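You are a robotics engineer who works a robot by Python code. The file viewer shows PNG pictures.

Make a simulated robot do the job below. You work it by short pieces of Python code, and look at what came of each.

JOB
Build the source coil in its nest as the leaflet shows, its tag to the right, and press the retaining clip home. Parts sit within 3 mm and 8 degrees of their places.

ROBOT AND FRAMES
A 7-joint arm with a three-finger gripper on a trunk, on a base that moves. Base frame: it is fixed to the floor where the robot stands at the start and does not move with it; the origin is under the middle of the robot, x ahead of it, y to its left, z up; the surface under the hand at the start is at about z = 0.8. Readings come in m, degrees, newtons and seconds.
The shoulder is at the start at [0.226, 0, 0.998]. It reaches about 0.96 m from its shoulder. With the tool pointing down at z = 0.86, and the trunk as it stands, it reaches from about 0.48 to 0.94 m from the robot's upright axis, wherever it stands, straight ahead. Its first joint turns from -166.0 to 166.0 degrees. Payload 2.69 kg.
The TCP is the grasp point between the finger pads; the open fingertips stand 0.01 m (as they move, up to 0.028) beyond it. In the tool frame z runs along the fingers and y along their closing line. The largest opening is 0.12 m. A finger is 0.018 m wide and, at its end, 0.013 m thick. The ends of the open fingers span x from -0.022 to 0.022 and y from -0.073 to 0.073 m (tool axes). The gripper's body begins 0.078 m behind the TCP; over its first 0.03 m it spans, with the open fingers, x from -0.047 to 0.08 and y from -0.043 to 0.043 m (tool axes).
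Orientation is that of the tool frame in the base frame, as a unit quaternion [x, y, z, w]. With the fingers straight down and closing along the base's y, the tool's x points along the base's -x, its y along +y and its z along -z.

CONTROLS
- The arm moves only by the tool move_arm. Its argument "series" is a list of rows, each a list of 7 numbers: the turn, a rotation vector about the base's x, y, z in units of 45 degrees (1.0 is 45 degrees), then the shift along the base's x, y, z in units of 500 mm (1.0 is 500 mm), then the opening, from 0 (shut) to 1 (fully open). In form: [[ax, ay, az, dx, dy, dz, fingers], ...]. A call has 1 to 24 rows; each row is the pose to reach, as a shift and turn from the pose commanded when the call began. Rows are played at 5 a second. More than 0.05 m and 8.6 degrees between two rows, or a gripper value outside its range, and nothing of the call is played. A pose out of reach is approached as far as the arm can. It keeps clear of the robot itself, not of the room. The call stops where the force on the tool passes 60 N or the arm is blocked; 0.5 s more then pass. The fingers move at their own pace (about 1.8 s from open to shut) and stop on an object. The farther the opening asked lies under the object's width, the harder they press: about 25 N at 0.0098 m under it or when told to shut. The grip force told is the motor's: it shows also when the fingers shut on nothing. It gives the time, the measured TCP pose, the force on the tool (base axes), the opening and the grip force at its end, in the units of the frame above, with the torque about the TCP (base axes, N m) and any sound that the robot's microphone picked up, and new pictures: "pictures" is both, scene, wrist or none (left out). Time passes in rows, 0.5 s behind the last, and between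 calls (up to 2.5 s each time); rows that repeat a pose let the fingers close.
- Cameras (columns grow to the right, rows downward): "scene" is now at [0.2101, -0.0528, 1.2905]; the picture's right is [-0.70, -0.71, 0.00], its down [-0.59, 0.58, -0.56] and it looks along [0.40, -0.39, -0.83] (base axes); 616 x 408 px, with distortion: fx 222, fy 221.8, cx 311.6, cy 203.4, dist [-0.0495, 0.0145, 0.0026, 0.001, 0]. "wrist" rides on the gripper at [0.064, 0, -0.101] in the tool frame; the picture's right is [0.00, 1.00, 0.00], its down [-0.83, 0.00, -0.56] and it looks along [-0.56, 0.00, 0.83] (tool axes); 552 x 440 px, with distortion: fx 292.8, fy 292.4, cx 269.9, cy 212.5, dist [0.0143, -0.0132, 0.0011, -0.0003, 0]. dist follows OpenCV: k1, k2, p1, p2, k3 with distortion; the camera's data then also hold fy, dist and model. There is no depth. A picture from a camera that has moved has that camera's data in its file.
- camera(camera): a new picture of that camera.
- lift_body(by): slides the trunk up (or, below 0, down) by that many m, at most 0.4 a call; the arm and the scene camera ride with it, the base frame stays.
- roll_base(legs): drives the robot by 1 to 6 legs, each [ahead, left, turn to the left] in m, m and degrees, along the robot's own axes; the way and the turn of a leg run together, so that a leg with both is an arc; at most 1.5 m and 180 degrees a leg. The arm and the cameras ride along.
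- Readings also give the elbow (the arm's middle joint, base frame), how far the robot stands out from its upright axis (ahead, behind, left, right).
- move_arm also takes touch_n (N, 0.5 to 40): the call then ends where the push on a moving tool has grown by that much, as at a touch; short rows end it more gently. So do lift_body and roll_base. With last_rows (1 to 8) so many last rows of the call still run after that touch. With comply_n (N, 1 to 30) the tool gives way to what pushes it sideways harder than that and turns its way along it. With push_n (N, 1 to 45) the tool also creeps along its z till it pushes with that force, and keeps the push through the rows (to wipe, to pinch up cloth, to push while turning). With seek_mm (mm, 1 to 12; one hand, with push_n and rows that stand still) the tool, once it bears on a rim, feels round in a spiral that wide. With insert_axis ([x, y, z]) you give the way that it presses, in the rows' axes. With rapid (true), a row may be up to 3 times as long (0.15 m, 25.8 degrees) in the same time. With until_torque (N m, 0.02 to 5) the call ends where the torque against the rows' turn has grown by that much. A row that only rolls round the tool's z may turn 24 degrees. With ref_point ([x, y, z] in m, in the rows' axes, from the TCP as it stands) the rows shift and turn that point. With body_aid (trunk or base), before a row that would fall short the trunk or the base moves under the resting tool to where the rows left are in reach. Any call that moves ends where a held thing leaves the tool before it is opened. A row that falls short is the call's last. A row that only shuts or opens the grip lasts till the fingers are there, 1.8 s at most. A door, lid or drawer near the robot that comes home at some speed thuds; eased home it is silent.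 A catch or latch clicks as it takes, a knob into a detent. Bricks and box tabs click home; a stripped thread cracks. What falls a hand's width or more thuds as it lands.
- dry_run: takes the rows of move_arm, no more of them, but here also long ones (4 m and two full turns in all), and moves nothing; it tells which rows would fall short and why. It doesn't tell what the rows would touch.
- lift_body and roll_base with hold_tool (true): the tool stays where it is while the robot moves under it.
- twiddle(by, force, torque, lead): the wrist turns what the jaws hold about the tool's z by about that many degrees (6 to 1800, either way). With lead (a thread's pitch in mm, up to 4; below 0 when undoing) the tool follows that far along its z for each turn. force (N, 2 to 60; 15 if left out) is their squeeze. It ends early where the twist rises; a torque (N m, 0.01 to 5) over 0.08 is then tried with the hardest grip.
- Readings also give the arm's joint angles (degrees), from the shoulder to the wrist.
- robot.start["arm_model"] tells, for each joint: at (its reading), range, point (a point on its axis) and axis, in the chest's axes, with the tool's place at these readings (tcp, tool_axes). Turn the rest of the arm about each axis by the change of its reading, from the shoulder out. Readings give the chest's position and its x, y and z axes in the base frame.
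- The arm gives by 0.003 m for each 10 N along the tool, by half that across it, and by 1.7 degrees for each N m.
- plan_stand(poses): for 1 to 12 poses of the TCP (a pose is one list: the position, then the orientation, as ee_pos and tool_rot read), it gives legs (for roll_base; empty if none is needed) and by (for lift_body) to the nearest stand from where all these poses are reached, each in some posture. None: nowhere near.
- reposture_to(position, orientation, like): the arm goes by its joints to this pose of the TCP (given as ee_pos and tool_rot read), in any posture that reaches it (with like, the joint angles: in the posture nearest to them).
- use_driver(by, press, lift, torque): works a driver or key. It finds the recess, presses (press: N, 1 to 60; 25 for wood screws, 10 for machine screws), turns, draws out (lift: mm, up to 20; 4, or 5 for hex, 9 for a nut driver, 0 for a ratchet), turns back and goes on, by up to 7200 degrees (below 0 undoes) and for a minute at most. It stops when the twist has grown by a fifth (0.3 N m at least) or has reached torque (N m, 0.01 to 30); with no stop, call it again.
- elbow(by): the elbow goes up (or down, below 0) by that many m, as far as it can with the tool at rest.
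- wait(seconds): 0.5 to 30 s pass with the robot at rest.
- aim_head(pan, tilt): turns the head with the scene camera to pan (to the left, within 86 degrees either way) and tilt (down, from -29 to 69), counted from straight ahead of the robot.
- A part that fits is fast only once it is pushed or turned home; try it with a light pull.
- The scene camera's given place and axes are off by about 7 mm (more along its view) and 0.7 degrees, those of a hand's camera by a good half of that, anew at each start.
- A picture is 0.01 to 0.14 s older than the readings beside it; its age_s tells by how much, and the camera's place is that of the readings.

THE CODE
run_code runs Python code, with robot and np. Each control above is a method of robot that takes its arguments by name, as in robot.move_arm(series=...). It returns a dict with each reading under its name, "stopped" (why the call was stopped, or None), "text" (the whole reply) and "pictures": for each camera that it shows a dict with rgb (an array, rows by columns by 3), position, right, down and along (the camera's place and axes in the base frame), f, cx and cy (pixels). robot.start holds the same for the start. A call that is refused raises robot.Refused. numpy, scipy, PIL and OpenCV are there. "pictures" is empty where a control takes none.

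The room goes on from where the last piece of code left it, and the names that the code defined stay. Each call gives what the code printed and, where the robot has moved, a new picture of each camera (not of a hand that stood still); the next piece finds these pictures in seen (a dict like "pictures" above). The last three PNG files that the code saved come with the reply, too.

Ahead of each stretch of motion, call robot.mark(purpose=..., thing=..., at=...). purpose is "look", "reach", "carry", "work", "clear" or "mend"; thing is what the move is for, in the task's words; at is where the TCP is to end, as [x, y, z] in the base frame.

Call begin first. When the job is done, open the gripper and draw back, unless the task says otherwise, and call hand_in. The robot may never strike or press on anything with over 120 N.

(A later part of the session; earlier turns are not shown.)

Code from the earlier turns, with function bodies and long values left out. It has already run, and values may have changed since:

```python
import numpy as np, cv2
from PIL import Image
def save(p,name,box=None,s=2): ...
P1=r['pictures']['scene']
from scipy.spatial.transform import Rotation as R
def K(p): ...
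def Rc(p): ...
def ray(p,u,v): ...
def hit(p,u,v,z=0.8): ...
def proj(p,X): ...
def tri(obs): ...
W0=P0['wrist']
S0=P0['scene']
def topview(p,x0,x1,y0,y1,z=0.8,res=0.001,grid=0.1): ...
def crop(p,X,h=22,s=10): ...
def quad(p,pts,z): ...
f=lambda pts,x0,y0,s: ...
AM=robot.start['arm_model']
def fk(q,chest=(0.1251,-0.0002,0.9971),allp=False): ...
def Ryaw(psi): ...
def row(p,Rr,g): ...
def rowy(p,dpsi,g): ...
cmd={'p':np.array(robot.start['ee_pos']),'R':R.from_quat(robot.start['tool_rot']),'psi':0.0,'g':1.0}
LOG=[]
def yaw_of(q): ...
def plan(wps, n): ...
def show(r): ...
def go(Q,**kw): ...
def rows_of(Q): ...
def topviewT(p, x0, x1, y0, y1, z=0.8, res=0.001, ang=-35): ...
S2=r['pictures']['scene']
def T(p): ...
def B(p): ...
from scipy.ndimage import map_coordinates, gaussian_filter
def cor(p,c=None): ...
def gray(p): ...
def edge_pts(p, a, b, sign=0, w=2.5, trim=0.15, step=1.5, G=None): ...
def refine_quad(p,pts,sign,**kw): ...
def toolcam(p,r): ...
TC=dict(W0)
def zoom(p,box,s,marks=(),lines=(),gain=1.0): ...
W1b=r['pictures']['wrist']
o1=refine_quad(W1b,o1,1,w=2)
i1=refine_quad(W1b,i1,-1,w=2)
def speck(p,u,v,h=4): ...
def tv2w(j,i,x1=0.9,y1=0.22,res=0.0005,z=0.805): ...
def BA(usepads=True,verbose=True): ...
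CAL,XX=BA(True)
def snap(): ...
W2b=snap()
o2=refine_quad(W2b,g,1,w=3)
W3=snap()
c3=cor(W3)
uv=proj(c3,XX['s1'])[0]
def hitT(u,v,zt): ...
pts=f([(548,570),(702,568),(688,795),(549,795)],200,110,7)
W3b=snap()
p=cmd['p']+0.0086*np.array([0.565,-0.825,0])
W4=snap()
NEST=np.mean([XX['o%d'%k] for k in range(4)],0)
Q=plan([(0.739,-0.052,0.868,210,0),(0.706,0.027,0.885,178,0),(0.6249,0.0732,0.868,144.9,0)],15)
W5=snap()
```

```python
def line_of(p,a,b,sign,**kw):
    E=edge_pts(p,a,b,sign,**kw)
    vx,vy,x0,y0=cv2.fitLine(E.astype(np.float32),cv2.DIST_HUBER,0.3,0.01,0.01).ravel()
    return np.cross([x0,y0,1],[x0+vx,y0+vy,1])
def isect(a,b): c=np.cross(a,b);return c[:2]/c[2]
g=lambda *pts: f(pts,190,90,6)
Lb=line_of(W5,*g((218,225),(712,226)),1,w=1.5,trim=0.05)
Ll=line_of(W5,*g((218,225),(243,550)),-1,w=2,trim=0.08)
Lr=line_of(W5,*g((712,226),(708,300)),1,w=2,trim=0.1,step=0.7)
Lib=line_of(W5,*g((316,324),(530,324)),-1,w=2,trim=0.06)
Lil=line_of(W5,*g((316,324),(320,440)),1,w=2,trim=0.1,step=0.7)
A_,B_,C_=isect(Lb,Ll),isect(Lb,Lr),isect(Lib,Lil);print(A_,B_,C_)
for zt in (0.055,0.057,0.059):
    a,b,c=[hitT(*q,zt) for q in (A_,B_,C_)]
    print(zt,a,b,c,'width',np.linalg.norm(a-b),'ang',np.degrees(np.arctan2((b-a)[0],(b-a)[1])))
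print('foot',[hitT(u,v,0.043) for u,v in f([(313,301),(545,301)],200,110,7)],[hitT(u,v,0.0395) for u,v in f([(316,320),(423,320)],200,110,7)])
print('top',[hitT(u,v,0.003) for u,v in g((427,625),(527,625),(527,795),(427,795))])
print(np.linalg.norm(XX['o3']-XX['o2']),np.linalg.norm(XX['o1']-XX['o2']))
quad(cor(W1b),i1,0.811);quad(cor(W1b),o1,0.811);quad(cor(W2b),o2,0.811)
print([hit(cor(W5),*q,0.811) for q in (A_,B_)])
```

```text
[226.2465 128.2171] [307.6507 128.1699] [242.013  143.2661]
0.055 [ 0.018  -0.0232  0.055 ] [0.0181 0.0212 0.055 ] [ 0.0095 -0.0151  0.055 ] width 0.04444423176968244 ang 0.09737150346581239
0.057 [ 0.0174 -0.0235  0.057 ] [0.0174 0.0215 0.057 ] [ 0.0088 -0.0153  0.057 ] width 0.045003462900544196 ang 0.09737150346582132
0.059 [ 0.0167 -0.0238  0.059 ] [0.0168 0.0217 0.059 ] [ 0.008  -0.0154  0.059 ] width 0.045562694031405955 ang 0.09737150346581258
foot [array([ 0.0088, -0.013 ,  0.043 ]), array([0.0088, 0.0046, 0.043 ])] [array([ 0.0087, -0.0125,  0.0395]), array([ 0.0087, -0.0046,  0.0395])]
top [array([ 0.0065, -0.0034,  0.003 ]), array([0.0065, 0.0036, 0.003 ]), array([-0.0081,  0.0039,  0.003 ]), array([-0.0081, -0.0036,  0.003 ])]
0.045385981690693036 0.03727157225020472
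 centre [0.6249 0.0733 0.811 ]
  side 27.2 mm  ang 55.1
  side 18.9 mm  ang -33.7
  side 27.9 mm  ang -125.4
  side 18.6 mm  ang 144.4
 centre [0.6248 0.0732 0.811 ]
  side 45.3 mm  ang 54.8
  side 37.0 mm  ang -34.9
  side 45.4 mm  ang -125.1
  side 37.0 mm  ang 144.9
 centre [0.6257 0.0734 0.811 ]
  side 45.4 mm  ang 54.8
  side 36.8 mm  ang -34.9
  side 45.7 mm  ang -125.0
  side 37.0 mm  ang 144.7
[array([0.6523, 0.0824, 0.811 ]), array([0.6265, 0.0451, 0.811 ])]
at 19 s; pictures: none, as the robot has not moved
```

```python
robot.mark(purpose="carry", thing="core", at=[0.6243,0.0748,0.849])
Q=[[0.6243,0.0748,z,144.9,0] for z in (0.863,0.859,0.856,0.854,0.852,0.850,0.8485,0.847,0.8455)]
r=go(Q,touch_n=4)
W6=snap();print({k:v for k,v in W6.items() if k in('position','right','down','along')})
Image.fromarray(zoom(W6,(190,90,350,260),6,gain=1.3)).save('z.png')
```

```text
t 21.1 pos [0.6223, 0.074, 0.85] yaw 144.98 zaxis [-0.0006 -0.0019 -1.    ] F [0.4, -0.1, 0.9] M [-0.02, -0.01, 0.0] w 0.0089 gf 24.8 stopped stopped in row 9: the force on the tool changed by as much as was asked; the commanded pose now lies on the row's line, as far along as the tool got
  q [-72.3, 98.8, 80.8, 121.4, 77.7, 93.1, -15.1] elbow [0.3674, 0.3275, 1.0573] chest [0.1253, -0.0, 0.9971] base [0.0011, -0.0018, 0.1]
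   ["joints allow a turn about the tool's z of: [190.0, -160.0]", "stopped in row 9: the force on the tool changed by as much as was asked; the commanded pose now lies on the row's line, as far along as the tool got"]
{'position': array([0.6773, 0.0377, 0.9505]), 'right': array([-0.5691, -0.8222,  0.0019]), 'down': array([-0.6835,  0.4744,  0.5548]), 'along': array([-0.4571,  0.3145, -0.832 ])}
at 21 s; pictures: scene, wrist, z.png
```

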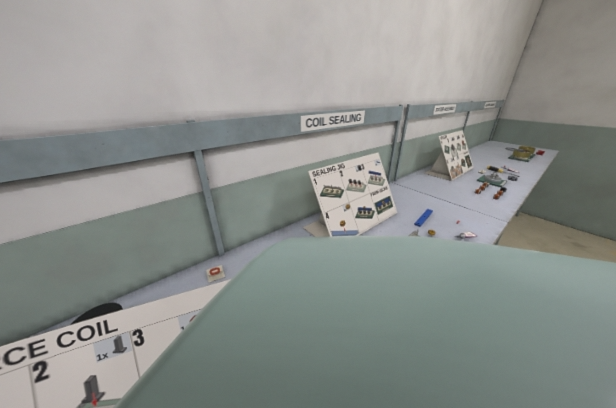

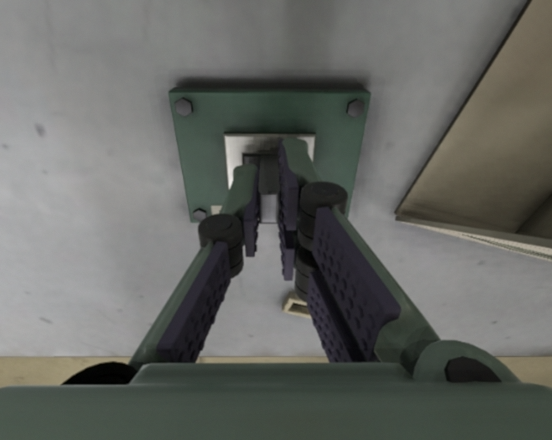

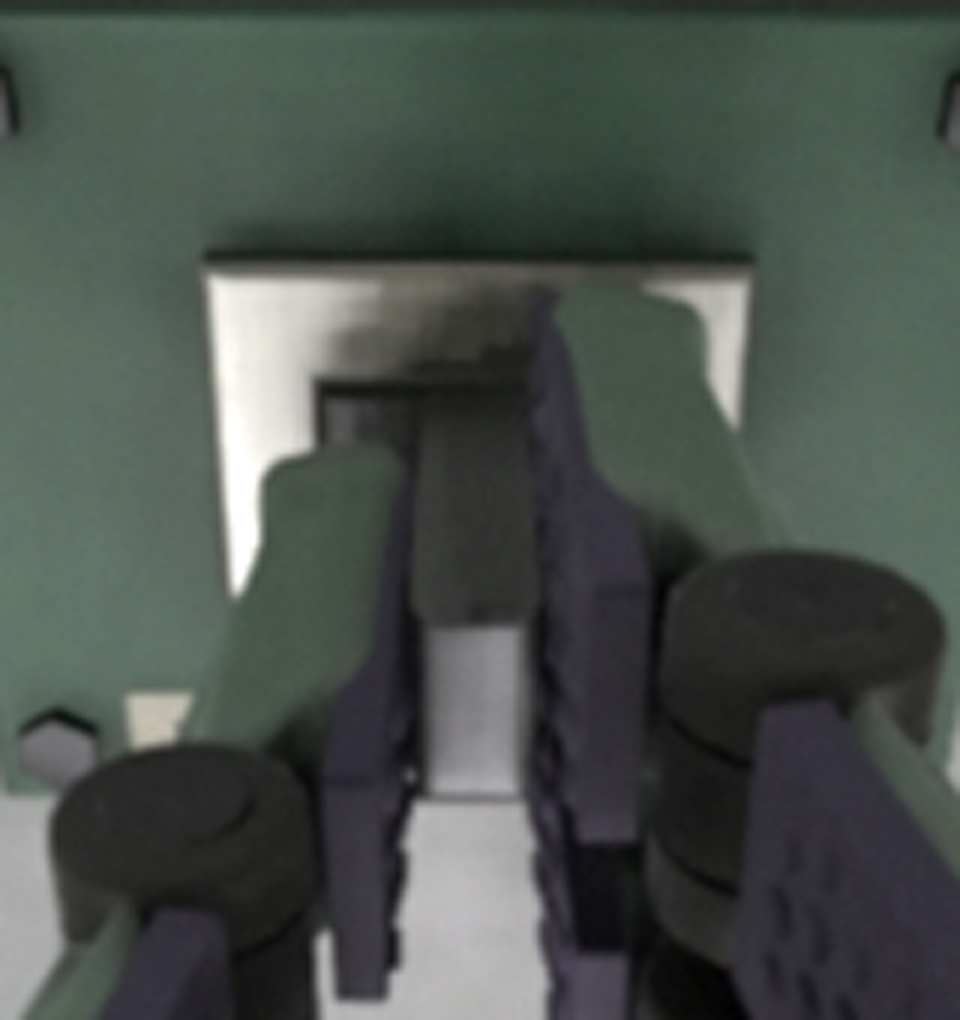

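```python
cmd['p'][2]=0.849
for r_ in [robot.start]+LOG:
    pos,Rt,pts=fk(r_['joint angles'],np.array(r_['chest position']),True)
    print(r_['joint angles'],np.round(pos-r_['ee_pos'],4),np.round(pts[3]-r_['elbow'],4),'wrist',pts[5])
def jac(q,chest):
    p0,R0=fk(q,chest);J=np.zeros((6,7))
    for i in range(7):
        d=np.array(q,float);d[i]+=0.01;p1,R1=fk(d,chest)
        J[:3,i]=(p1-p0)/np.radians(0.01);J[3:,i]=R.from_matrix(R1@R0.T).as_rotvec()/np.radians(0.01)
    return J,p0,R0
RNG=np.array(AM['range'])
def track(q,Q,chest,W=np.ones(7)):
    q=np.array(q,float);out=[]
    for w in Q:
        for it in range(4):
            J,p0,R0=jac(q,chest);e=np.r_[w[:3]-p0,R.from_matrix(Ryaw(w[3]).as_matrix()@R0.T).as_rotvec()]
            Wi=W.copy()
            for k in range(2):
                dq=np.degrees(Wi*(J.T@np.linalg.solve((J*Wi)@J.T+1e-6*np.eye(6),e)))
                bad=((q+dq>RNG[:,1])&(dq>0))|((q+dq<RNG[:,0])&(dq<0))
                if not bad.any(): break
                Wi=np.where(bad,1e-6,Wi)
            q=q+dq
        out.append(q.copy())
    return np.array(out)
ch=np.array([0.1251,0,0.9972])
seq=[robot.start]+LOG
psis=[0,204,213.8,214.4,214.6,144.9,144.9]
for i in range(len(seq)-1):
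    a=np.r_[seq[i]['ee_pos'],psis[i]];b=np.r_[seq[i+1]['ee_pos'],psis[i+1]]
    qq=track(seq[i]['joint angles'],np.linspace(a,b,25)[1:],ch)[-1]
    print(np.round(qq,1),seq[i+1]['joint angles'])
```

```text
[-52.1, 111.9, 51.8, 108.6, 53.7, 115.2, 107.5] [-0.0011 -0.001  -0.0004] [-0.001  -0.0008 -0.0019] wrist [ 0.5694 -0.054   1.3235]
[-53.8, 111.7, 79.1, 98.0, 66.8, 97.5, -71.8] [-0.0019  0.0011 -0.0013] [-0.0005  0.0015 -0.0015] wrist [0.7122 0.0068 1.196 ]
[-55.2, 108.1, 85.7, 106.3, 71.6, 89.1, -85.2] [-0.      0.001  -0.0004] [-0.0011  0.003   0.0045] wrist [ 0.6987 -0.0005  1.1175]
[-44.8, 105.0, 91.2, 99.8, 75.3, 86.6, -89.0] [-0.0013  0.0004 -0.0005] [-0.0007  0.0019 -0.0032] wrist [ 0.7344 -0.0525  1.0755]
[-43.4, 105.0, 91.4, 98.6, 75.3, 86.7, -89.1] [-0.0007 -0.      0.0014] [-0.0012 -0.0008  0.001 ] wrist [ 0.7389 -0.06    1.0761]
[-71.9, 100.0, 78.6, 120.4, 75.6, 94.4, -15.0] [-0.0002  0.0006  0.0007] [-0.0001 -0.0007 -0.0009] wrist [0.624  0.0723 1.1042]
[-72.3, 98.8, 80.8, 121.4, 77.7, 93.1, -15.1] [ 0.0009 -0.0002 -0.0003] [-0.0011  0.      0.0005] wrist [0.623  0.0739 1.0851]
[-55.3 123.9  88.9  97.6  56.2  86.6 -65.7] [-53.8, 111.7, 79.1, 98.0, 66.8, 97.5, -71.8]
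[-55.3 107.9  85.3 106.2  71.6  89.4 -85.4] [-55.2, 108.1, 85.7, 106.3, 71.6, 89.1, -85.2]
[-44.8 105.2  91.3  99.7  75.2  86.2 -88.6] [-44.8, 105.0, 91.2, 99.8, 75.3, 86.6, -89.0]
[-43.5 104.8  91.4  98.6  75.5  86.4 -89.1] [-43.4, 105.0, 91.4, 98.6, 75.3, 86.7, -89.1]
[-71.7 100.3  78.9 120.3  75.5  94.2 -15. ] [-71.9, 100.0, 78.6, 120.4, 75.6, 94.4, -15.0]
[-72.4  98.8  80.7 121.5  77.7  93.2 -15.1] [-72.3, 98.8, 80.8, 121.4, 77.7, 93.1, -15.1]
at 21 s; pictures: none, as the robot has not moved
```

```python
BL=hit(cor(W0),846/2.5-.3,163/2.5-.3,0.798);print('BL',BL,hit(cor(W5),384,205,0.798),hit(cor(W1b),193,237.5,0.798))
print('footback',hit(cor(W1b),363,201.5,0.80),hit(cor(W4),286.5,289,0.80))
TL,e=tri([(cor(W0),541/2.5-.3,712/2.5-.3),(P1,938/2.5-.3,321/2.5-.3)]);print('TL',TL,e)
ex=-np.array([np.cos(np.radians(38.5)),np.sin(np.radians(38.5)),0])
# right edge from the scene picture
n=np.cross(ex,TL-BL);n/=np.linalg.norm(n)
for uv in ((450,408),(616,356),(616,294),(380,130)):
    d=ray(P1,*uv);o=P1['position'];X=o+d*((BL-o)@n)/(d@n);print(uv,X,(X-BL)@ex,(X-BL)@(TL-BL)/np.linalg.norm(TL-BL))
LW=0.43
aa,bb=np.meshgrid(np.linspace(0,LW,44),np.linspace(0,1,31))
LEAF=BL+aa.ravel()[:,None]*ex+bb.ravel()[:,None]*(TL-BL)
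def segd(P,a,b):
    t=np.clip((P-a)@(b-a)/((b-a)@(b-a)),0,1);return np.linalg.norm(P-(a+t[:,None]*(b-a)),axis=1).min()
def boxd(P,pos,Rt,lo,hi):
    L=(P-pos)@Rt;return np.linalg.norm(np.maximum(0,np.maximum(np.array(lo)-L,L-np.array(hi))),axis=1).min()
def clear(q,ch,P=None):
    P=LEAF if P is None else P
    pos,Rt,pts=fk(q,ch,True)
    return dict(up=segd(P,pts[1],pts[3])-0.06,el=segd(P,pts[3],pts[3]+1e-6)-0.08,fore=segd(P,pts[3],pts[5])-0.05,wr=segd(P,pts[5],pts[5]+1e-6)-0.075,
      body=min(boxd(P,pos,Rt,(-0.06,-0.052,-0.2),(0.05,0.052,-0.075)),boxd(P,pos,Rt,(0,-0.022,-0.16),(0.088,0.022,-0.075))),fing=boxd(P,pos,Rt,(-0.025,-0.05,-0.08),(0.025,0.05,0.03)))
def selfmotion(q,ch,j2):
    q=np.array(q,float);p,Rt=fk(q,ch)
    for it in range(200):
        J,p0,R0=jac(q,ch);N=np.linalg.svd(J)[2][-1];e=np.r_[p-p0,R.from_matrix(Rt@R0.T).as_rotvec()]
        st=np.clip((j2-q[1])/N[1],-2,2);q=q+N*st+np.degrees(np.linalg.pinv(J)@e)
        if abs(q[1]-j2)<0.05: break
    return q
def report(qs,Q,ch,every=2):
    for i,(q,w) in enumerate(zip(qs,Q)):
        if i%every==0 or i==len(Q)-1:
            c=clear(q,ch);print(np.round(T(w[:3]),3),int(w[3]),np.round(q).astype(int),'elz %.3f'%fk(q,ch,True)[2][3][2],' '.join('%s %.0f'%(k,v*1e3) for k,v in c.items()))
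ch2=ch+[0,0,0.035]
q0=selfmotion(LOG[-1]['joint angles'],ch2,122);print(q0)
sav=dict(cmd);cmd['p']=cmd['p']+[0,0,0.035];cmd['g']=0.25
Q=plan([list(B([0.56,0.43,0.95]))+[165,0.3],list(B([0.70,0.36,0.975]))+[200,0.4],list(B([0.735,0.15,0.975]))+[225,0.5],list(B([0.78,-0.04,0.95]))+[235,0.5],list(B([0.79,-0.07,0.845]))+[235,0.4]],30)
cmd.update(sav)
qs=track(q0,Q,ch2);report(qs,Q,ch2)
```

```text
BL [0.5484 0.0311 0.798 ] [0.5443 0.0297 0.798 ] [0.5468 0.0292 0.798 ]
footback [ 0.6684 -0.1212  0.8   ] [ 0.6701 -0.1221  0.8   ]
TL [ 0.6473 -0.0856  1.0592] [array([2.4, 0.3]), array([0.8, 0.1])]
(450, 408) [ 0.2284 -0.2266  0.8022] 0.410919135444334 -0.0015749443968189223
(616, 356) [ 0.2936 -0.3275  1.0065] 0.42261955309133203 0.23489222888064962
(616, 294) [ 0.3447 -0.3217  1.0531] 0.3790697424869264 0.2895729103723345
(380, 130) [ 0.6393 -0.093   1.0605] 0.00609913360120968 0.3040490931261154
[-73.4996 121.9961  93.61   121.3972  63.3696  71.1746  -7.334 ]
[0.48  0.423 0.895] 147 [-72 123  94 119  62  72  -9] elz 1.224 up 211 el 407 fore 123 wr 98 body 58 fing 42
[0.509 0.43  0.92 ] 153 [-67 123  93 112  60  75 -13] elz 1.228 up 211 el 389 fore 125 wr 100 body 69 fing 51
[0.544 0.431 0.943] 161 [-61 123  93 105  58  79 -21] elz 1.228 up 211 el 364 fore 130 wr 105 body 68 fing 61
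[0.585 0.425 0.957] 171 [-54 124  95  98  57  81 -32] elz 1.230 up 211 el 331 fore 132 wr 107 body 46 fing 67
[0.639 0.406 0.968] 184 [-44 124  98  90  56  83 -46] elz 1.228 up 211 el 284 fore 132 wr 113 body 53 fing 88
[0.69  0.372 0.975] 197 [-33 124 102  82  55  84 -61] elz 1.226 up 211 el 236 fore 124 wr 125 body 64 fing 99
[0.717 0.322 0.975] 206 [-26 124 103  81  55  84 -76] elz 1.225 up 211 el 206 fore 112 wr 130 body 64 fing 85
[0.726 0.255 0.975] 215 [-22 124 101  84  55  84 -92] elz 1.225 up 205 el 186 fore 107 wr 140 body 98 fing 102
[0.73  0.184 0.975] 222 [ -15  123  100   85   56   84 -108] elz 1.225 up 183 el 164 fore 108 wr 158 body 123 fing 126
[0.742 0.117 0.974] 227 [  -7  124  102   83   55   84 -118] elz 1.226 up 157 el 138 fore 110 wr 182 body 149 fing 155
[0.758 0.044 0.969] 231 [   4  123  105   78   55   85 -127] elz 1.218 up 124 el 106 fore 105 wr 209 body 183 fing 191
[ 0.773 -0.014  0.959] 234 [  14  120  107   71   56   85 -133] elz 1.205 up 95 el 77 fore 94 wr 231 body 211 fing 221
[ 0.781 -0.044  0.946] 235 [  19  118  109   67   57   85 -135] elz 1.192 up 75 el 58 fore 81 wr 242 body 228 fing 239
[ 0.787 -0.061  0.909] 235 [  21  115  111   66   59   83 -136] elz 1.173 up 54 el 37 fore 61 wr 238 body 237 fing 256
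[ 0.789 -0.069  0.864] 235 [  23  112  113   67   61   79 -137] elz 1.151 up 32 el 14 fore 38 wr 234 body 242 fing 277
[ 0.79  -0.07   0.845] 235 [  23  110  114   67   61   77 -137] elz 1.142 up 23 el 4 fore 29 wr 233 body 244 fing 286
at 21 s; pictures: none, as the robot has not moved
```

```python
qf=selfmotion(qs[-1],ch2,122);report([qf],[Q[-1]],ch2)
print('no first lift')
qs2=track(LOG[-1]['joint angles'],Q,ch2);report(qs2[:24],Q[:24],ch2)
for k in (18,20,22):
    print('lift at',k)
    q1=selfmotion(qs2[k],ch2,122.5);qs3=track(q1,Q[k:],ch2);report(qs3,Q[k:],ch2,5)
```

```text
[ 0.79  -0.07   0.845] 235 [  33  122  141   67   35   66 -127] elz 1.200 up 73 el 62 fore 75 wr 233 body 244 fing 286
no first lift
[0.48  0.423 0.895] 147 [-70 100  80 119  77  94 -17] elz 1.099 up 211 el 363 fore 123 wr 98 body 58 fing 42
[0.509 0.43  0.92 ] 153 [-66 102  79 112  75  95 -22] elz 1.115 up 211 el 348 fore 125 wr 100 body 69 fing 51
[0.544 0.431 0.943] 161 [-60 105  79 105  73  96 -29] elz 1.131 up 211 el 328 fore 130 wr 105 body 68 fing 61
[0.585 0.425 0.957] 171 [-53 107  81  98  71  96 -39] elz 1.144 up 211 el 299 fore 132 wr 107 body 46 fing 67
[0.639 0.406 0.968] 184 [-44 109  84  90  70  96 -52] elz 1.156 up 211 el 257 fore 127 wr 113 body 53 fing 88
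[0.69  0.372 0.975] 197 [-34 111  87  82  69  95 -67] elz 1.163 up 211 el 211 fore 113 wr 125 body 64 fing 99
[0.717 0.322 0.975] 206 [-28 112  89  81  68  95 -81] elz 1.169 up 198 el 180 fore 96 wr 130 body 64 fing 85
[0.726 0.255 0.975] 215 [-23 114  90  84  66  93 -97] elz 1.178 up 179 el 159 fore 87 wr 140 body 98 fing 102
[0.73  0.184 0.975] 222 [ -16  115   91   85   65   91 -112] elz 1.186 up 156 el 136 fore 89 wr 158 body 123 fing 126
[0.742 0.117 0.974] 227 [  -8  116   93   83   64   91 -122] elz 1.189 up 127 el 107 fore 88 wr 182 body 149 fing 155
[0.758 0.044 0.969] 231 [   3  116   95   78   64   91 -131] elz 1.185 up 94 el 74 fore 81 wr 209 body 183 fing 191
[ 0.773 -0.014  0.959] 234 [  12  114   98   71   65   91 -136] elz 1.176 up 67 el 48 fore 69 wr 231 body 211 fing 221
[ 0.778 -0.033  0.953] 234 [  15  113   99   69   65   91 -137] elz 1.170 up 58 el 38 fore 63 wr 238 body 221 fing 232
lift at 18
[0.742 0.117 0.974] 227 [  -7  122  100   83   56   85 -119] elz 1.220 up 153 el 133 fore 107 wr 182 body 149 fing 155
[ 0.778 -0.033  0.953] 234 [  16  118  107   69   58   86 -135] elz 1.193 up 80 el 62 fore 84 wr 238 body 221 fing 232
[ 0.789 -0.069  0.864] 235 [  22  111  112   67   62   80 -137] elz 1.147 up 28 el 9 fore 35 wr 234 body 242 fing 277
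[ 0.79  -0.07   0.845] 235 [  22  109  113   67   63   78 -138] elz 1.138 up 19 el 0 fore 25 wr 233 body 244 fing 286
lift at 20
[0.758 0.044 0.969] 231 [   4  122  105   78   55   85 -127] elz 1.218 up 124 el 105 fore 105 wr 209 body 183 fing 191
[ 0.784 -0.053  0.93 ] 235 [  20  117  110   66   58   84 -135] elz 1.183 up 65 el 48 fore 72 wr 241 body 233 fing 247
[ 0.79  -0.07   0.845] 235 [  23  110  114   67   62   77 -137] elz 1.142 up 23 el 4 fore 29 wr 233 body 244 fing 286
lift at 22
[ 0.773 -0.014  0.959] 234 [  15  122  111   71   52   83 -131] elz 1.215 up 104 el 88 fore 102 wr 231 body 211 fing 221
[ 0.788 -0.066  0.886] 235 [  23  115  116   67   56   79 -135] elz 1.171 up 51 el 34 fore 57 wr 236 body 241 fing 266
[ 0.79  -0.07   0.845] 235 [  24  112  118   67   58   76 -136] elz 1.152 up 32 el 14 fore 38 wr 233 body 244 fing 286
at 21 s; pictures: none, as the robot has not moved
```

```python
robot.mark(purpose="clear", thing="core", at=[0.6243,0.0748,0.884])
r=go([list(cmd['p'])+[144.9,0.25]])
r=robot.lift_body(by=0.035);LOG.append(r);show(r);print(r['trunk travel left (down, up)'])
cmd['p']=cmd['p']+[0,0,0.035]
W7=snap();print({k:v for k,v in W7.items() if k in('position','right','down','along')})
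Image.fromarray(zoom(W7,(190,60,350,230),6,gain=1.3)).save('z.png')
```

```text
t 21.9 pos [0.6223, 0.074, 0.85] yaw 144.98 zaxis [-0.0006 -0.0019 -1.    ] F [0.1, -0.1, 0.2] M [0.01, 0.03, 0.01] w 0.03 gf 0.1 stopped None
  q [-72.3, 98.8, 80.8, 121.4, 77.7, 93.1, -15.1] elbow [0.3674, 0.3275, 1.0573] chest [0.1253, -0.0, 0.9972] base [0.0011, -0.0018, 0.1]
   ['mean force: [-0.23, 0.1, 0.15]', "joints allow a turn about the tool's z of: [190.0, -160.0]"]
t 22.9 pos [0.6234, 0.0745, 0.8844] yaw 144.98 zaxis [-0.0006 -0.0019 -1.    ] F [0.3, -0.2, 0.1] M [0.0, 0.05, 0.02] w 0.03 gf 0.0 stopped None
  q [-72.3, 98.8, 80.5, 121.3, 77.6, 93.3, -15.1] elbow [0.3683, 0.3299, 1.0907] chest [0.1259, -0.0006, 1.0293] base [0.0011, -0.0018, 0.1]
[-0.609, 0.004]
{'position': array([0.6775, 0.0382, 0.9852]), 'right': array([-0.5712, -0.8209,  0.0002]), 'down': array([-0.6832,  0.4755,  0.5541]), 'along': array([-0.455 ,  0.3163, -0.8324])}
at 23 s; pictures: scene, wrist, z.png
```

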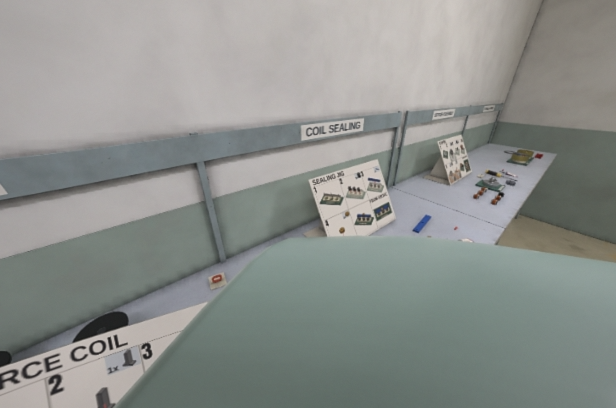

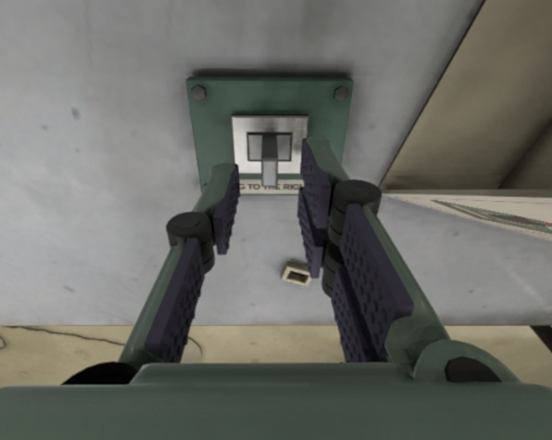

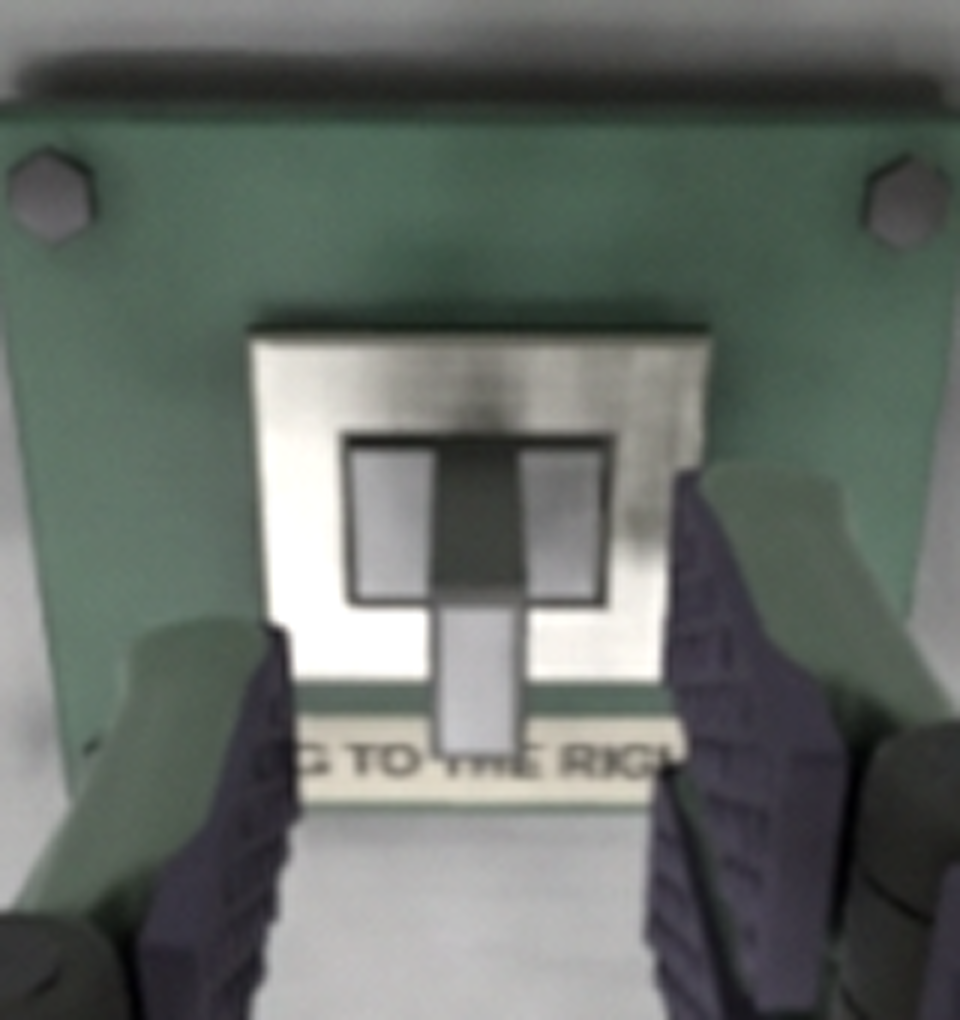

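```python
S3=seen['scene']
X,e=tri([(cor(W0),272/2.5,543/2.5),(S3,102,326)]);print('spool2 top',X,T(X),e)
print('spool1 top',T(hit(cor(W0),553/2.5,735/2.5,0.90)),T(hit(cor(W4),540,62,0.80)))
Q=plan([list(B([0.545,0.435,0.945]))+[163,0.3],list(B([0.69,0.375,0.975]))+[197,0.45],list(B([0.73,0.19,0.975]))+[222,0.5],list(B([0.755,0.04,0.965]))+[232,0.5]],20)
print(np.abs(np.diff(Q[:,3])).max(),np.linalg.norm(np.diff(Q[:,:3],axis=0),axis=1).max())
ch2=np.array(LOG[-1]['chest position'])
report(track(LOG[-1]['joint angles'],Q,ch2),Q,ch2)
print(robot.dry_run(series=rows_of(Q))['text'])
```

```text
spool2 top [ 0.7121 -0.255   0.8942] [0.7296 0.1996 0.8942] [array([-3.6,  3.3]), array([-0.1,  2.7])]
spool1 top [0.7577 0.3818 0.9   ] [0.7686 0.3839 0.8   ]
7.636069417804066 0.03932379506446407
[0.481 0.425 0.897] 147 [-70 100  80 118  76  94 -17] elz 1.098 up 209 el 362 fore 124 wr 99 body 60 fing 44
[0.516 0.433 0.928] 156 [-65 103  79 110  74  96 -24] elz 1.118 up 209 el 344 fore 130 wr 105 body 73 fing 56
[0.562 0.434 0.951] 167 [-57 106  80 102  72  96 -34] elz 1.137 up 209 el 315 fore 135 wr 110 body 62 fing 69
[0.629 0.417 0.967] 181 [-46 109  83  91  71  96 -49] elz 1.152 up 209 el 265 fore 133 wr 116 body 50 fing 86
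[0.688 0.378 0.975] 196 [-35 111  87  82  69  96 -65] elz 1.161 up 209 el 212 fore 115 wr 126 body 68 fing 103
[0.713 0.313 0.975] 208 [-28 113  88  83  68  94 -84] elz 1.170 up 199 el 182 fore 94 wr 127 body 63 fing 79
[0.723 0.235 0.975] 217 [ -22  115   89   85   65   92 -102] elz 1.180 up 175 el 155 fore 87 wr 143 body 104 fing 107
[0.735 0.165 0.975] 224 [ -14  116   91   85   64   91 -115] elz 1.186 up 146 el 126 fore 88 wr 166 body 131 fing 136
[0.745 0.105 0.971] 228 [  -6  116   93   83   63   91 -124] elz 1.187 up 120 el 100 fore 85 wr 185 body 154 fing 161
[0.752 0.058 0.967] 231 [   0  116   95   80   63   90 -130] elz 1.185 up 100 el 80 fore 81 wr 200 body 173 fing 181
[0.755 0.04  0.965] 231 [   3  116   95   79   63   90 -132] elz 1.184 up 93 el 73 fore 79 wr 206 body 180 fing 189
every row is in reach
at 23 s; pictures: scene, wrist
```

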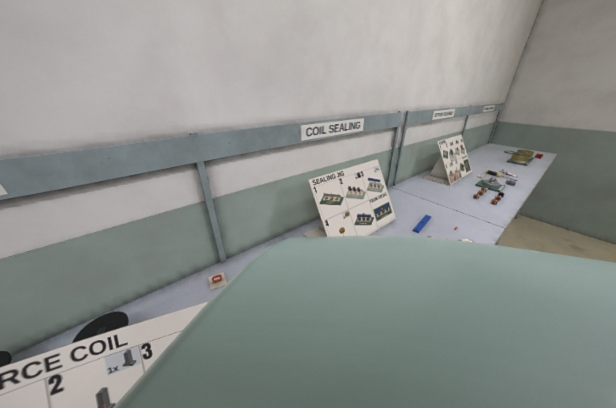

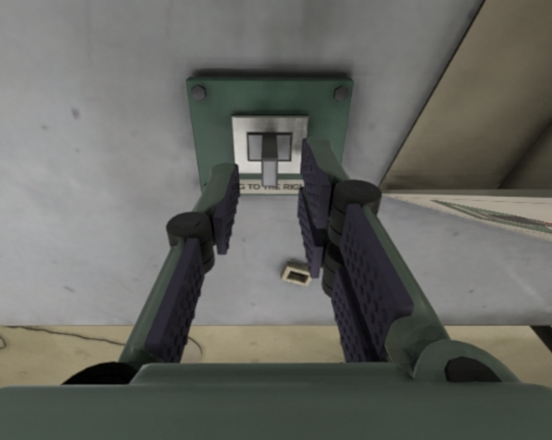

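```python
def hitX(p,u,v,Xp):
    d=T(ray(p,u,v));o=T(p['position']);return o+d*(Xp-o[0])/d[0]
print('post foot',T(hit(S2,549/2.5,638/2.5,0.797)),T(hit(S2,561/2.5,633/2.5,0.797)),'wall',T(hit(S2,450/2.5,682/2.5,0.797)),T(hit(S2,650/2.5,597/2.5,0.797)))
print('rail',hitX(S2,497/2.5,377/2.5,0.86),hitX(S2,480/2.5,306/2.5,0.86))
print(T(tri([(S2,214.6,272),(S3,217.5,278.5),(S0,326.5,132)])[0]))
Image.fromarray(zoom(S3,(150,110,290,310),6)).save('z.png')
```

```text
post foot [ 0.8877 -0.1136  0.797 ] [ 0.8872 -0.1313  0.797 ] wall [0.8857 0.0201 0.797 ] [ 0.8811 -0.2743  0.797 ]
rail [ 0.86   -0.1204  1.182 ] [ 0.86   -0.1194  1.2571]
[ 0.7925 -0.0691  0.8174]
at 23 s; pictures: z.png
```

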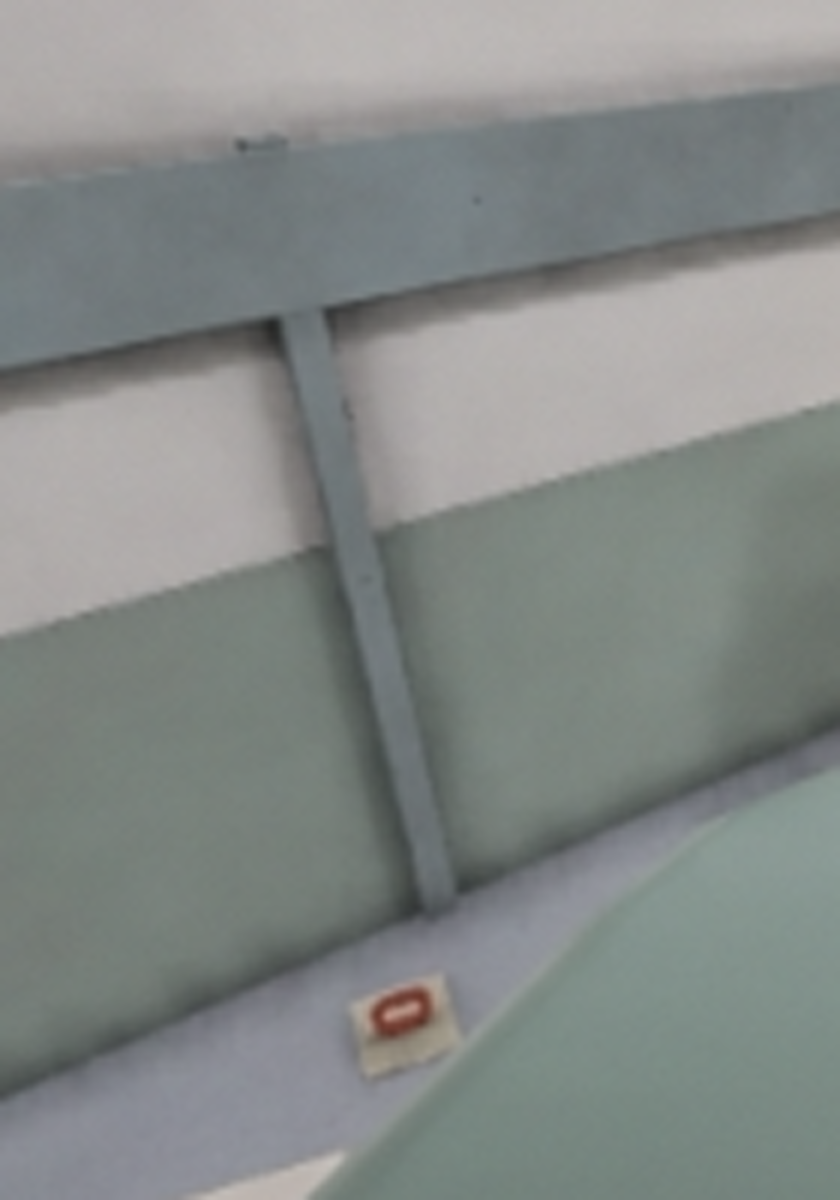

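```python
robot.mark(purpose="reach", thing="washer", at=[0.61,-0.511,0.842])
r=go(Q)
W8=snap();print({k:v for k,v in W8.items() if k in('position','right','down','along')})
print(clear(r['joint angles'],np.array(r['chest position'])))
save(W8,'w.png',None,2.5)
```

```text
t 27.3 pos [0.6425, -0.4009, 0.9661] yaw -127.90 zaxis [ 0.001   0.0072 -1.    ] F [-0.3, -1.2, -0.5] M [0.02, 0.03, -0.02] w 0.0591 gf 0.0 stopped None
  q [2.7, 112.5, 91.6, 78.7, 67.7, 93.1, -133.7] elbow [0.5582, -0.0486, 1.1719] chest [0.1266, -0.0001, 1.0331] base [0.0011, -0.0018, 0.1]
   ["joints allow a turn about the tool's z of: [300.0, -40.0]"]
{'position': array([ 0.6804, -0.3498,  1.0674]), 'right': array([ 0.7924, -0.6101, -0.0016]), 'down': array([-0.5077, -0.6609,  0.5526]), 'along': array([-0.3383, -0.4371, -0.8334])}
{'up': np.float64(0.07843381829370139), 'el': np.float64(0.05843381829370138), 'fore': np.float64(0.06821342047720098), 'wr': np.float64(0.2072256324592311), 'body': np.float64(0.181105720520032), 'fing': np.float64(0.1893024770650808)}
at 27 s; pictures: scene, wrist, w.png
```

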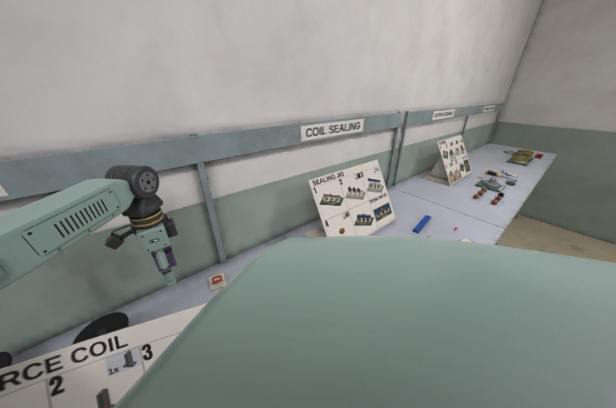

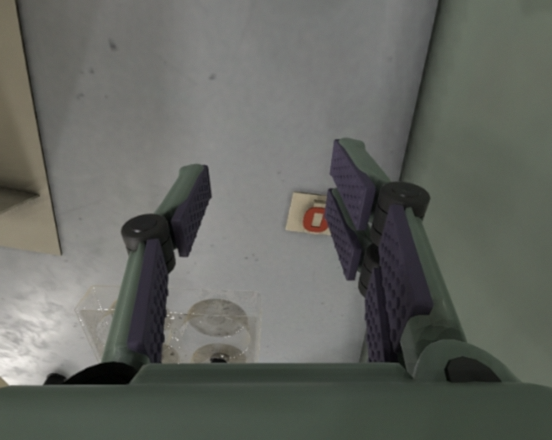

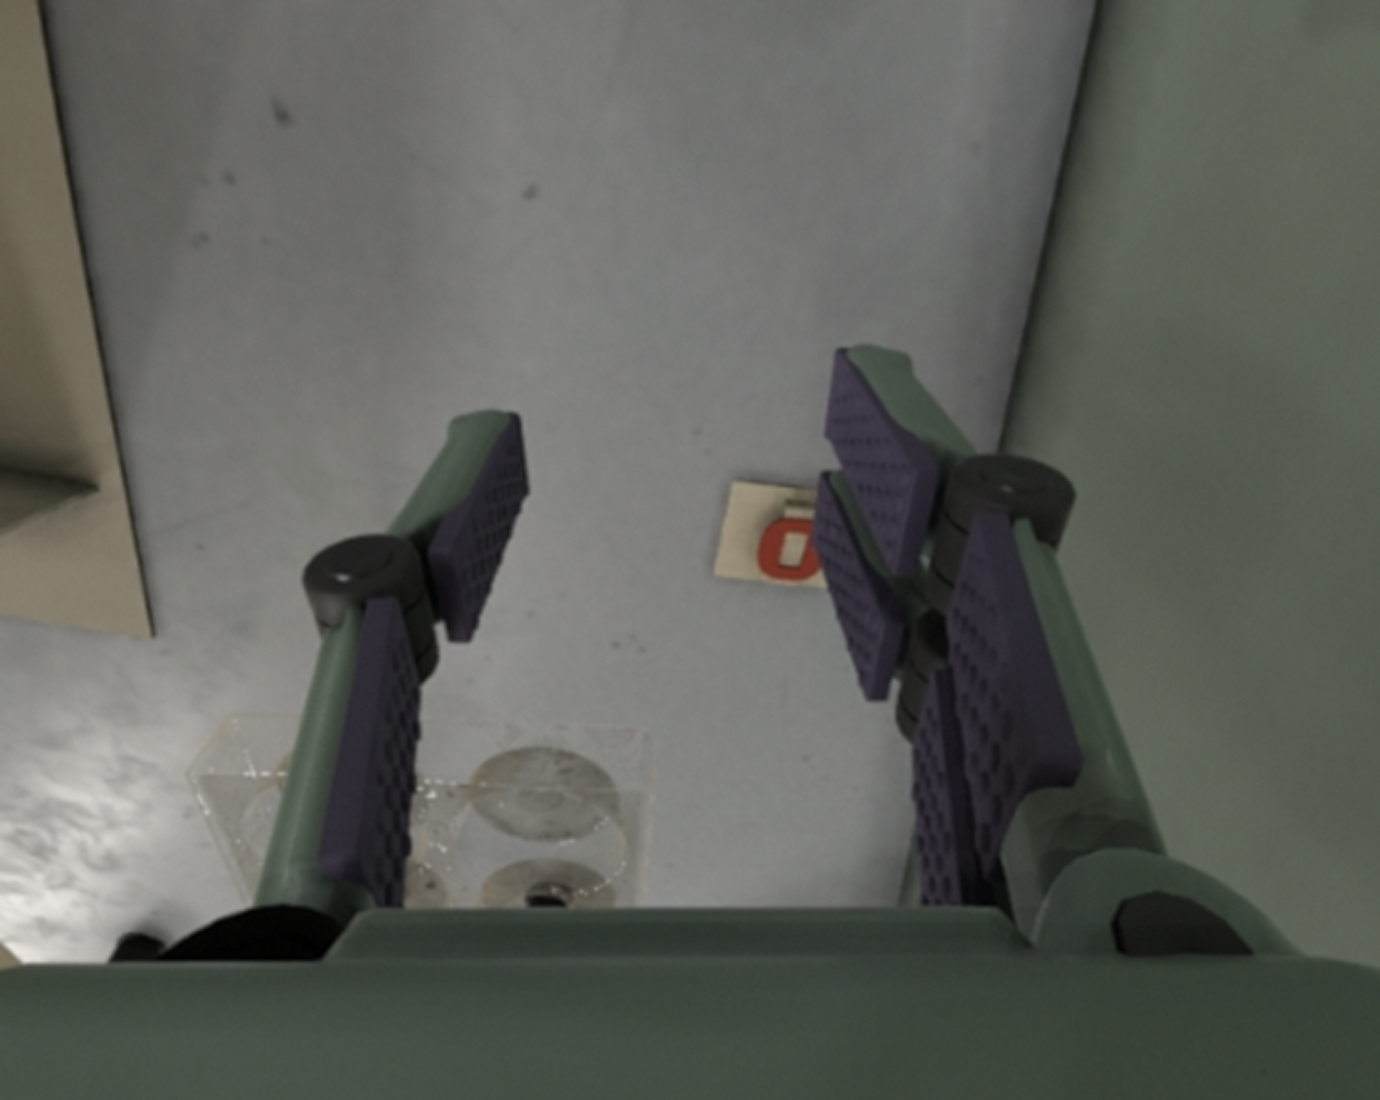

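```python
c8=cor(W8)
Image.fromarray(zoom(W8,(275,180,345,250),14,gain=1.3)).save('z.png')
Image.fromarray(zoom(W8,(0,270,280,400),5,gain=1.4)).save('z2.png')
Image.fromarray(zoom(P1,(540,330,616,408),12,gain=1.4)).save('z3.png')
for nm,uv,z in (('tray c1',(237/2.5,714/2.5),0.797),('tray c2',(650/2.5,730/2.5),0.797),('cell1',(543/2.5,793/2.5),0.797),('black',(547/2.5,895/2.5),0.80),('black2',(138/2.5,940/2.5),0.80),('washer',(793/2.5,549/2.5),0.817)):
    print(nm,T(hit(c8,*uv,z)))
print(T(hit(P1,603,366,0.81)))
```

```text
tray c1 [ 0.5136 -0.1773  0.797 ]
tray c2 [ 0.7316 -0.2     0.797 ]
cell1 [ 0.6663 -0.2502  0.797 ]
black [ 0.6553 -0.3492  0.8   ]
black2 [ 0.3656 -0.3907  0.8   ]
washer [ 0.8005 -0.0697  0.817 ]
[ 0.5526 -0.2446  0.81  ]
at 27 s; pictures: z.png, z2.png, z3.png
```

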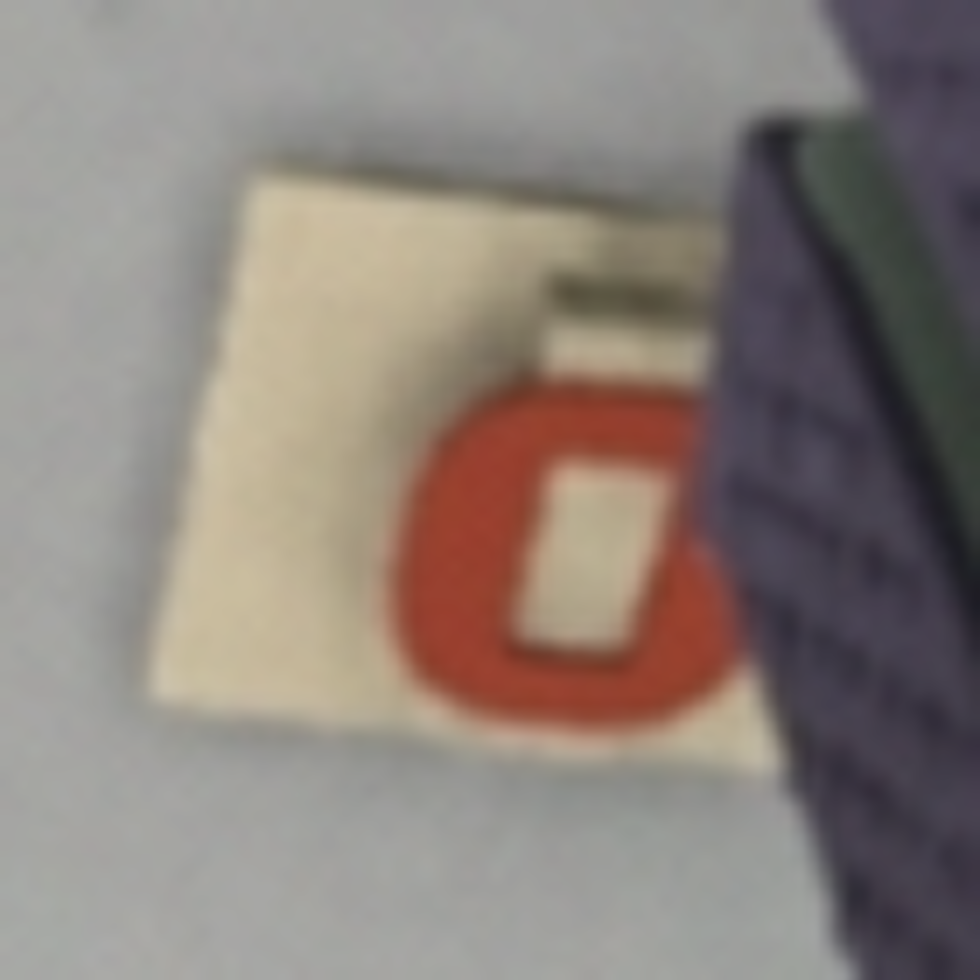

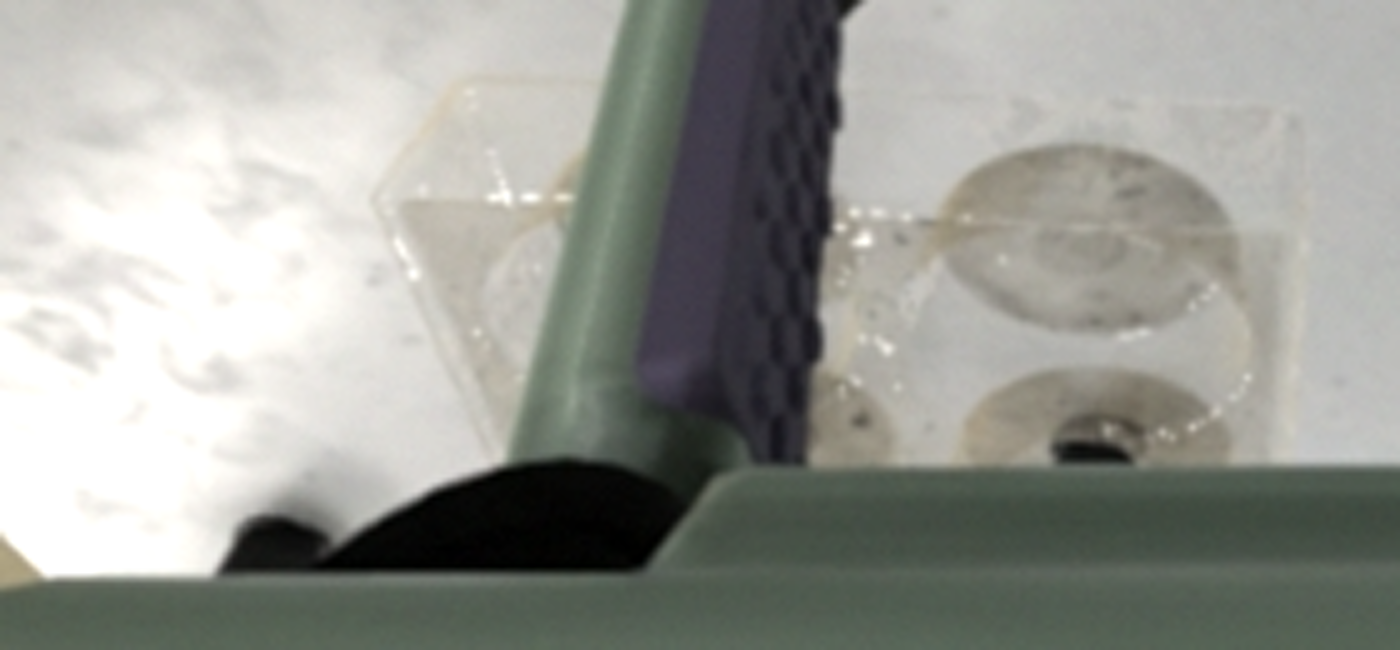

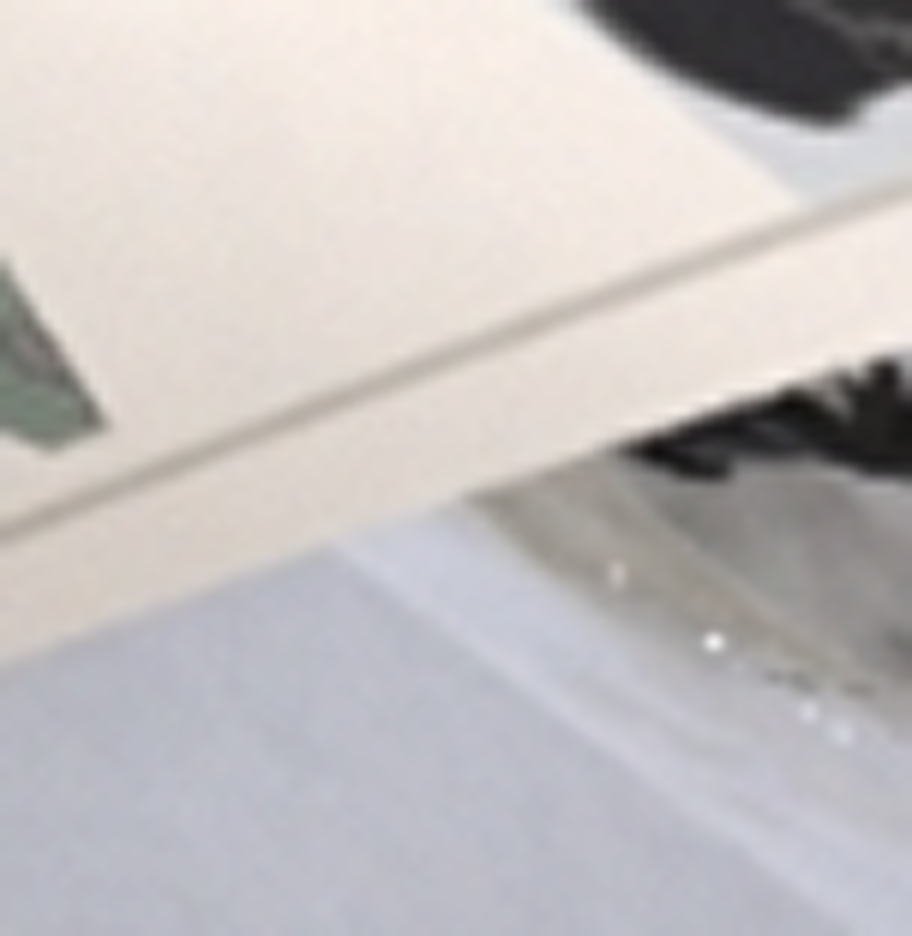

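```python
hole=f([(552,460),(675,468),(630,662),(505,650)],275,180,14)
cen=np.mean(hole,0)
X,e=tri([(c8,*cen),(S2,214.6,271.3),(S3,216.4,278.0)]);print(X,T(X),e)
for z in (0.81,0.817): quad(c8,hole,z)
print('plate');quad(c8,f([(250,175),(720,228),(780,775),(148,700)],275,180,14),0.80)
print('ridge',[hit(c8,u,v,z) for (u,v),z in zip(f([(548,275),(545,322)],275,180,14),(0.80,0.81))])
qn=np.array(LOG[-1]['joint angles']);ch2=np.array(LOG[-1]['chest position'])
hov=np.r_[hit(c8,*cen,0.812)[:2],0.878,236]
qh=selfmotion(track(qn,np.linspace(np.r_[cmd['p'],cmd['psi']],hov,10),ch2)[-1],ch2,121.5)
path=np.linspace(qn,qh,9);PP=[np.r_[fk(q,ch2)[0],0] for q in path]
report(path,PP,ch2,1);print([np.round(np.degrees(np.arccos(-fk(q,ch2)[1][2,2])),1) for q in path])
Qd=np.linspace(hov,hov-[0,0,0.045,0],4);report(track(qh,Qd,ch2),Qd,ch2,1)
```

```text
[ 0.6153 -0.5153  0.8156] [ 0.7996 -0.0691  0.8156] [array([-0.5, -1.1]), array([-0. , -0.4]), array([ 0.2, -0. ])]
 centre [ 0.6134 -0.5207  0.81  ]
  side 9.4 mm  ang -41.9
  side 18.3 mm  ang -132.9
  side 10.0 mm  ang 135.8
  side 17.9 mm  ang 45.4
 centre [ 0.6153 -0.516   0.817 ]
  side 9.2 mm  ang -41.9
  side 17.8 mm  ang -132.9
  side 9.7 mm  ang 135.8
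  side 17.5 mm  ang 45.4
plate
 centre [ 0.6077 -0.5153  0.8   ]
  side 36.2 mm  ang -44.8
  side 53.4 mm  ang -116.2
  side 53.2 mm  ang 134.1
  side 49.7 mm  ang 45.2
ridge [array([ 0.6226, -0.5028,  0.8   ]), array([ 0.6224, -0.5003,  0.81  ])]
[0.756 0.041 0.966] 0 [   3  112   92   79   68   93 -134] elz 1.170 up 78 el 58 fore 68 wr 207 body 181 fing 189
[0.757 0.02  0.945] 0 [   6  114   97   77   64   90 -133] elz 1.173 up 74 el 54 fore 66 wr 211 body 192 fing 201
[0.759 0.003 0.927] 0 [  10  115  103   75   60   88 -132] elz 1.177 up 71 el 51 fore 65 wr 215 body 203 fing 213
[ 0.762 -0.013  0.911] 0 [  14  116  109   73   56   85 -131] elz 1.180 up 69 el 50 fore 65 wr 220 body 213 fing 225
[ 0.766 -0.027  0.898] 0 [  18  117  114   70   53   82 -131] elz 1.184 up 68 el 50 fore 67 wr 226 body 222 fing 237
[ 0.772 -0.04   0.888] 0 [  21  118  120   68   49   80 -130] elz 1.187 up 68 el 52 fore 70 wr 232 body 231 fing 249
[ 0.78  -0.051  0.881] 0 [  25  119  126   66   45   77 -129] elz 1.191 up 69 el 54 fore 73 wr 237 body 239 fing 260
[ 0.789 -0.062  0.878] 0 [  29  120  132   64   41   74 -128] elz 1.195 up 70 el 57 fore 77 wr 243 body 247 fing 272
[ 0.801 -0.073  0.878] 0 [  33  121  137   62   37   72 -128] elz 1.199 up 72 el 61 fore 81 wr 248 body 254 fing 282
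code36:12: RuntimeWarning: invalid value encountered in arccos
  report(path,PP,ch2,1);print([np.round(np.degrees(np.arccos(-fk(q,ch2)[1][2,2])),1) for q in path])
[np.float64(0.3), np.float64(2.2), np.float64(3.7), np.float64(4.6), np.float64(4.9), np.float64(4.6), np.float64(3.7), np.float64(2.1), np.float64(nan)]
[ 0.801 -0.073  0.878] 236 [  33  121  137   62   37   72 -128] elz 1.199 up 72 el 61 fore 81 wr 248 body 254 fing 282
[ 0.801 -0.073  0.863] 236 [  33  120  138   63   38   70 -128] elz 1.193 up 66 el 55 fore 75 wr 246 body 254 fing 288
[ 0.801 -0.073  0.848] 236 [  33  119  138   63   38   69 -128] elz 1.187 up 61 el 49 fore 69 wr 245 body 254 fing 294
[ 0.801 -0.073  0.833] 236 [  33  118  139   64   39   68 -129] elz 1.181 up 54 el 42 fore 62 wr 244 body 255 fing 301
at 27 s; pictures: none, as the robot has not moved
```

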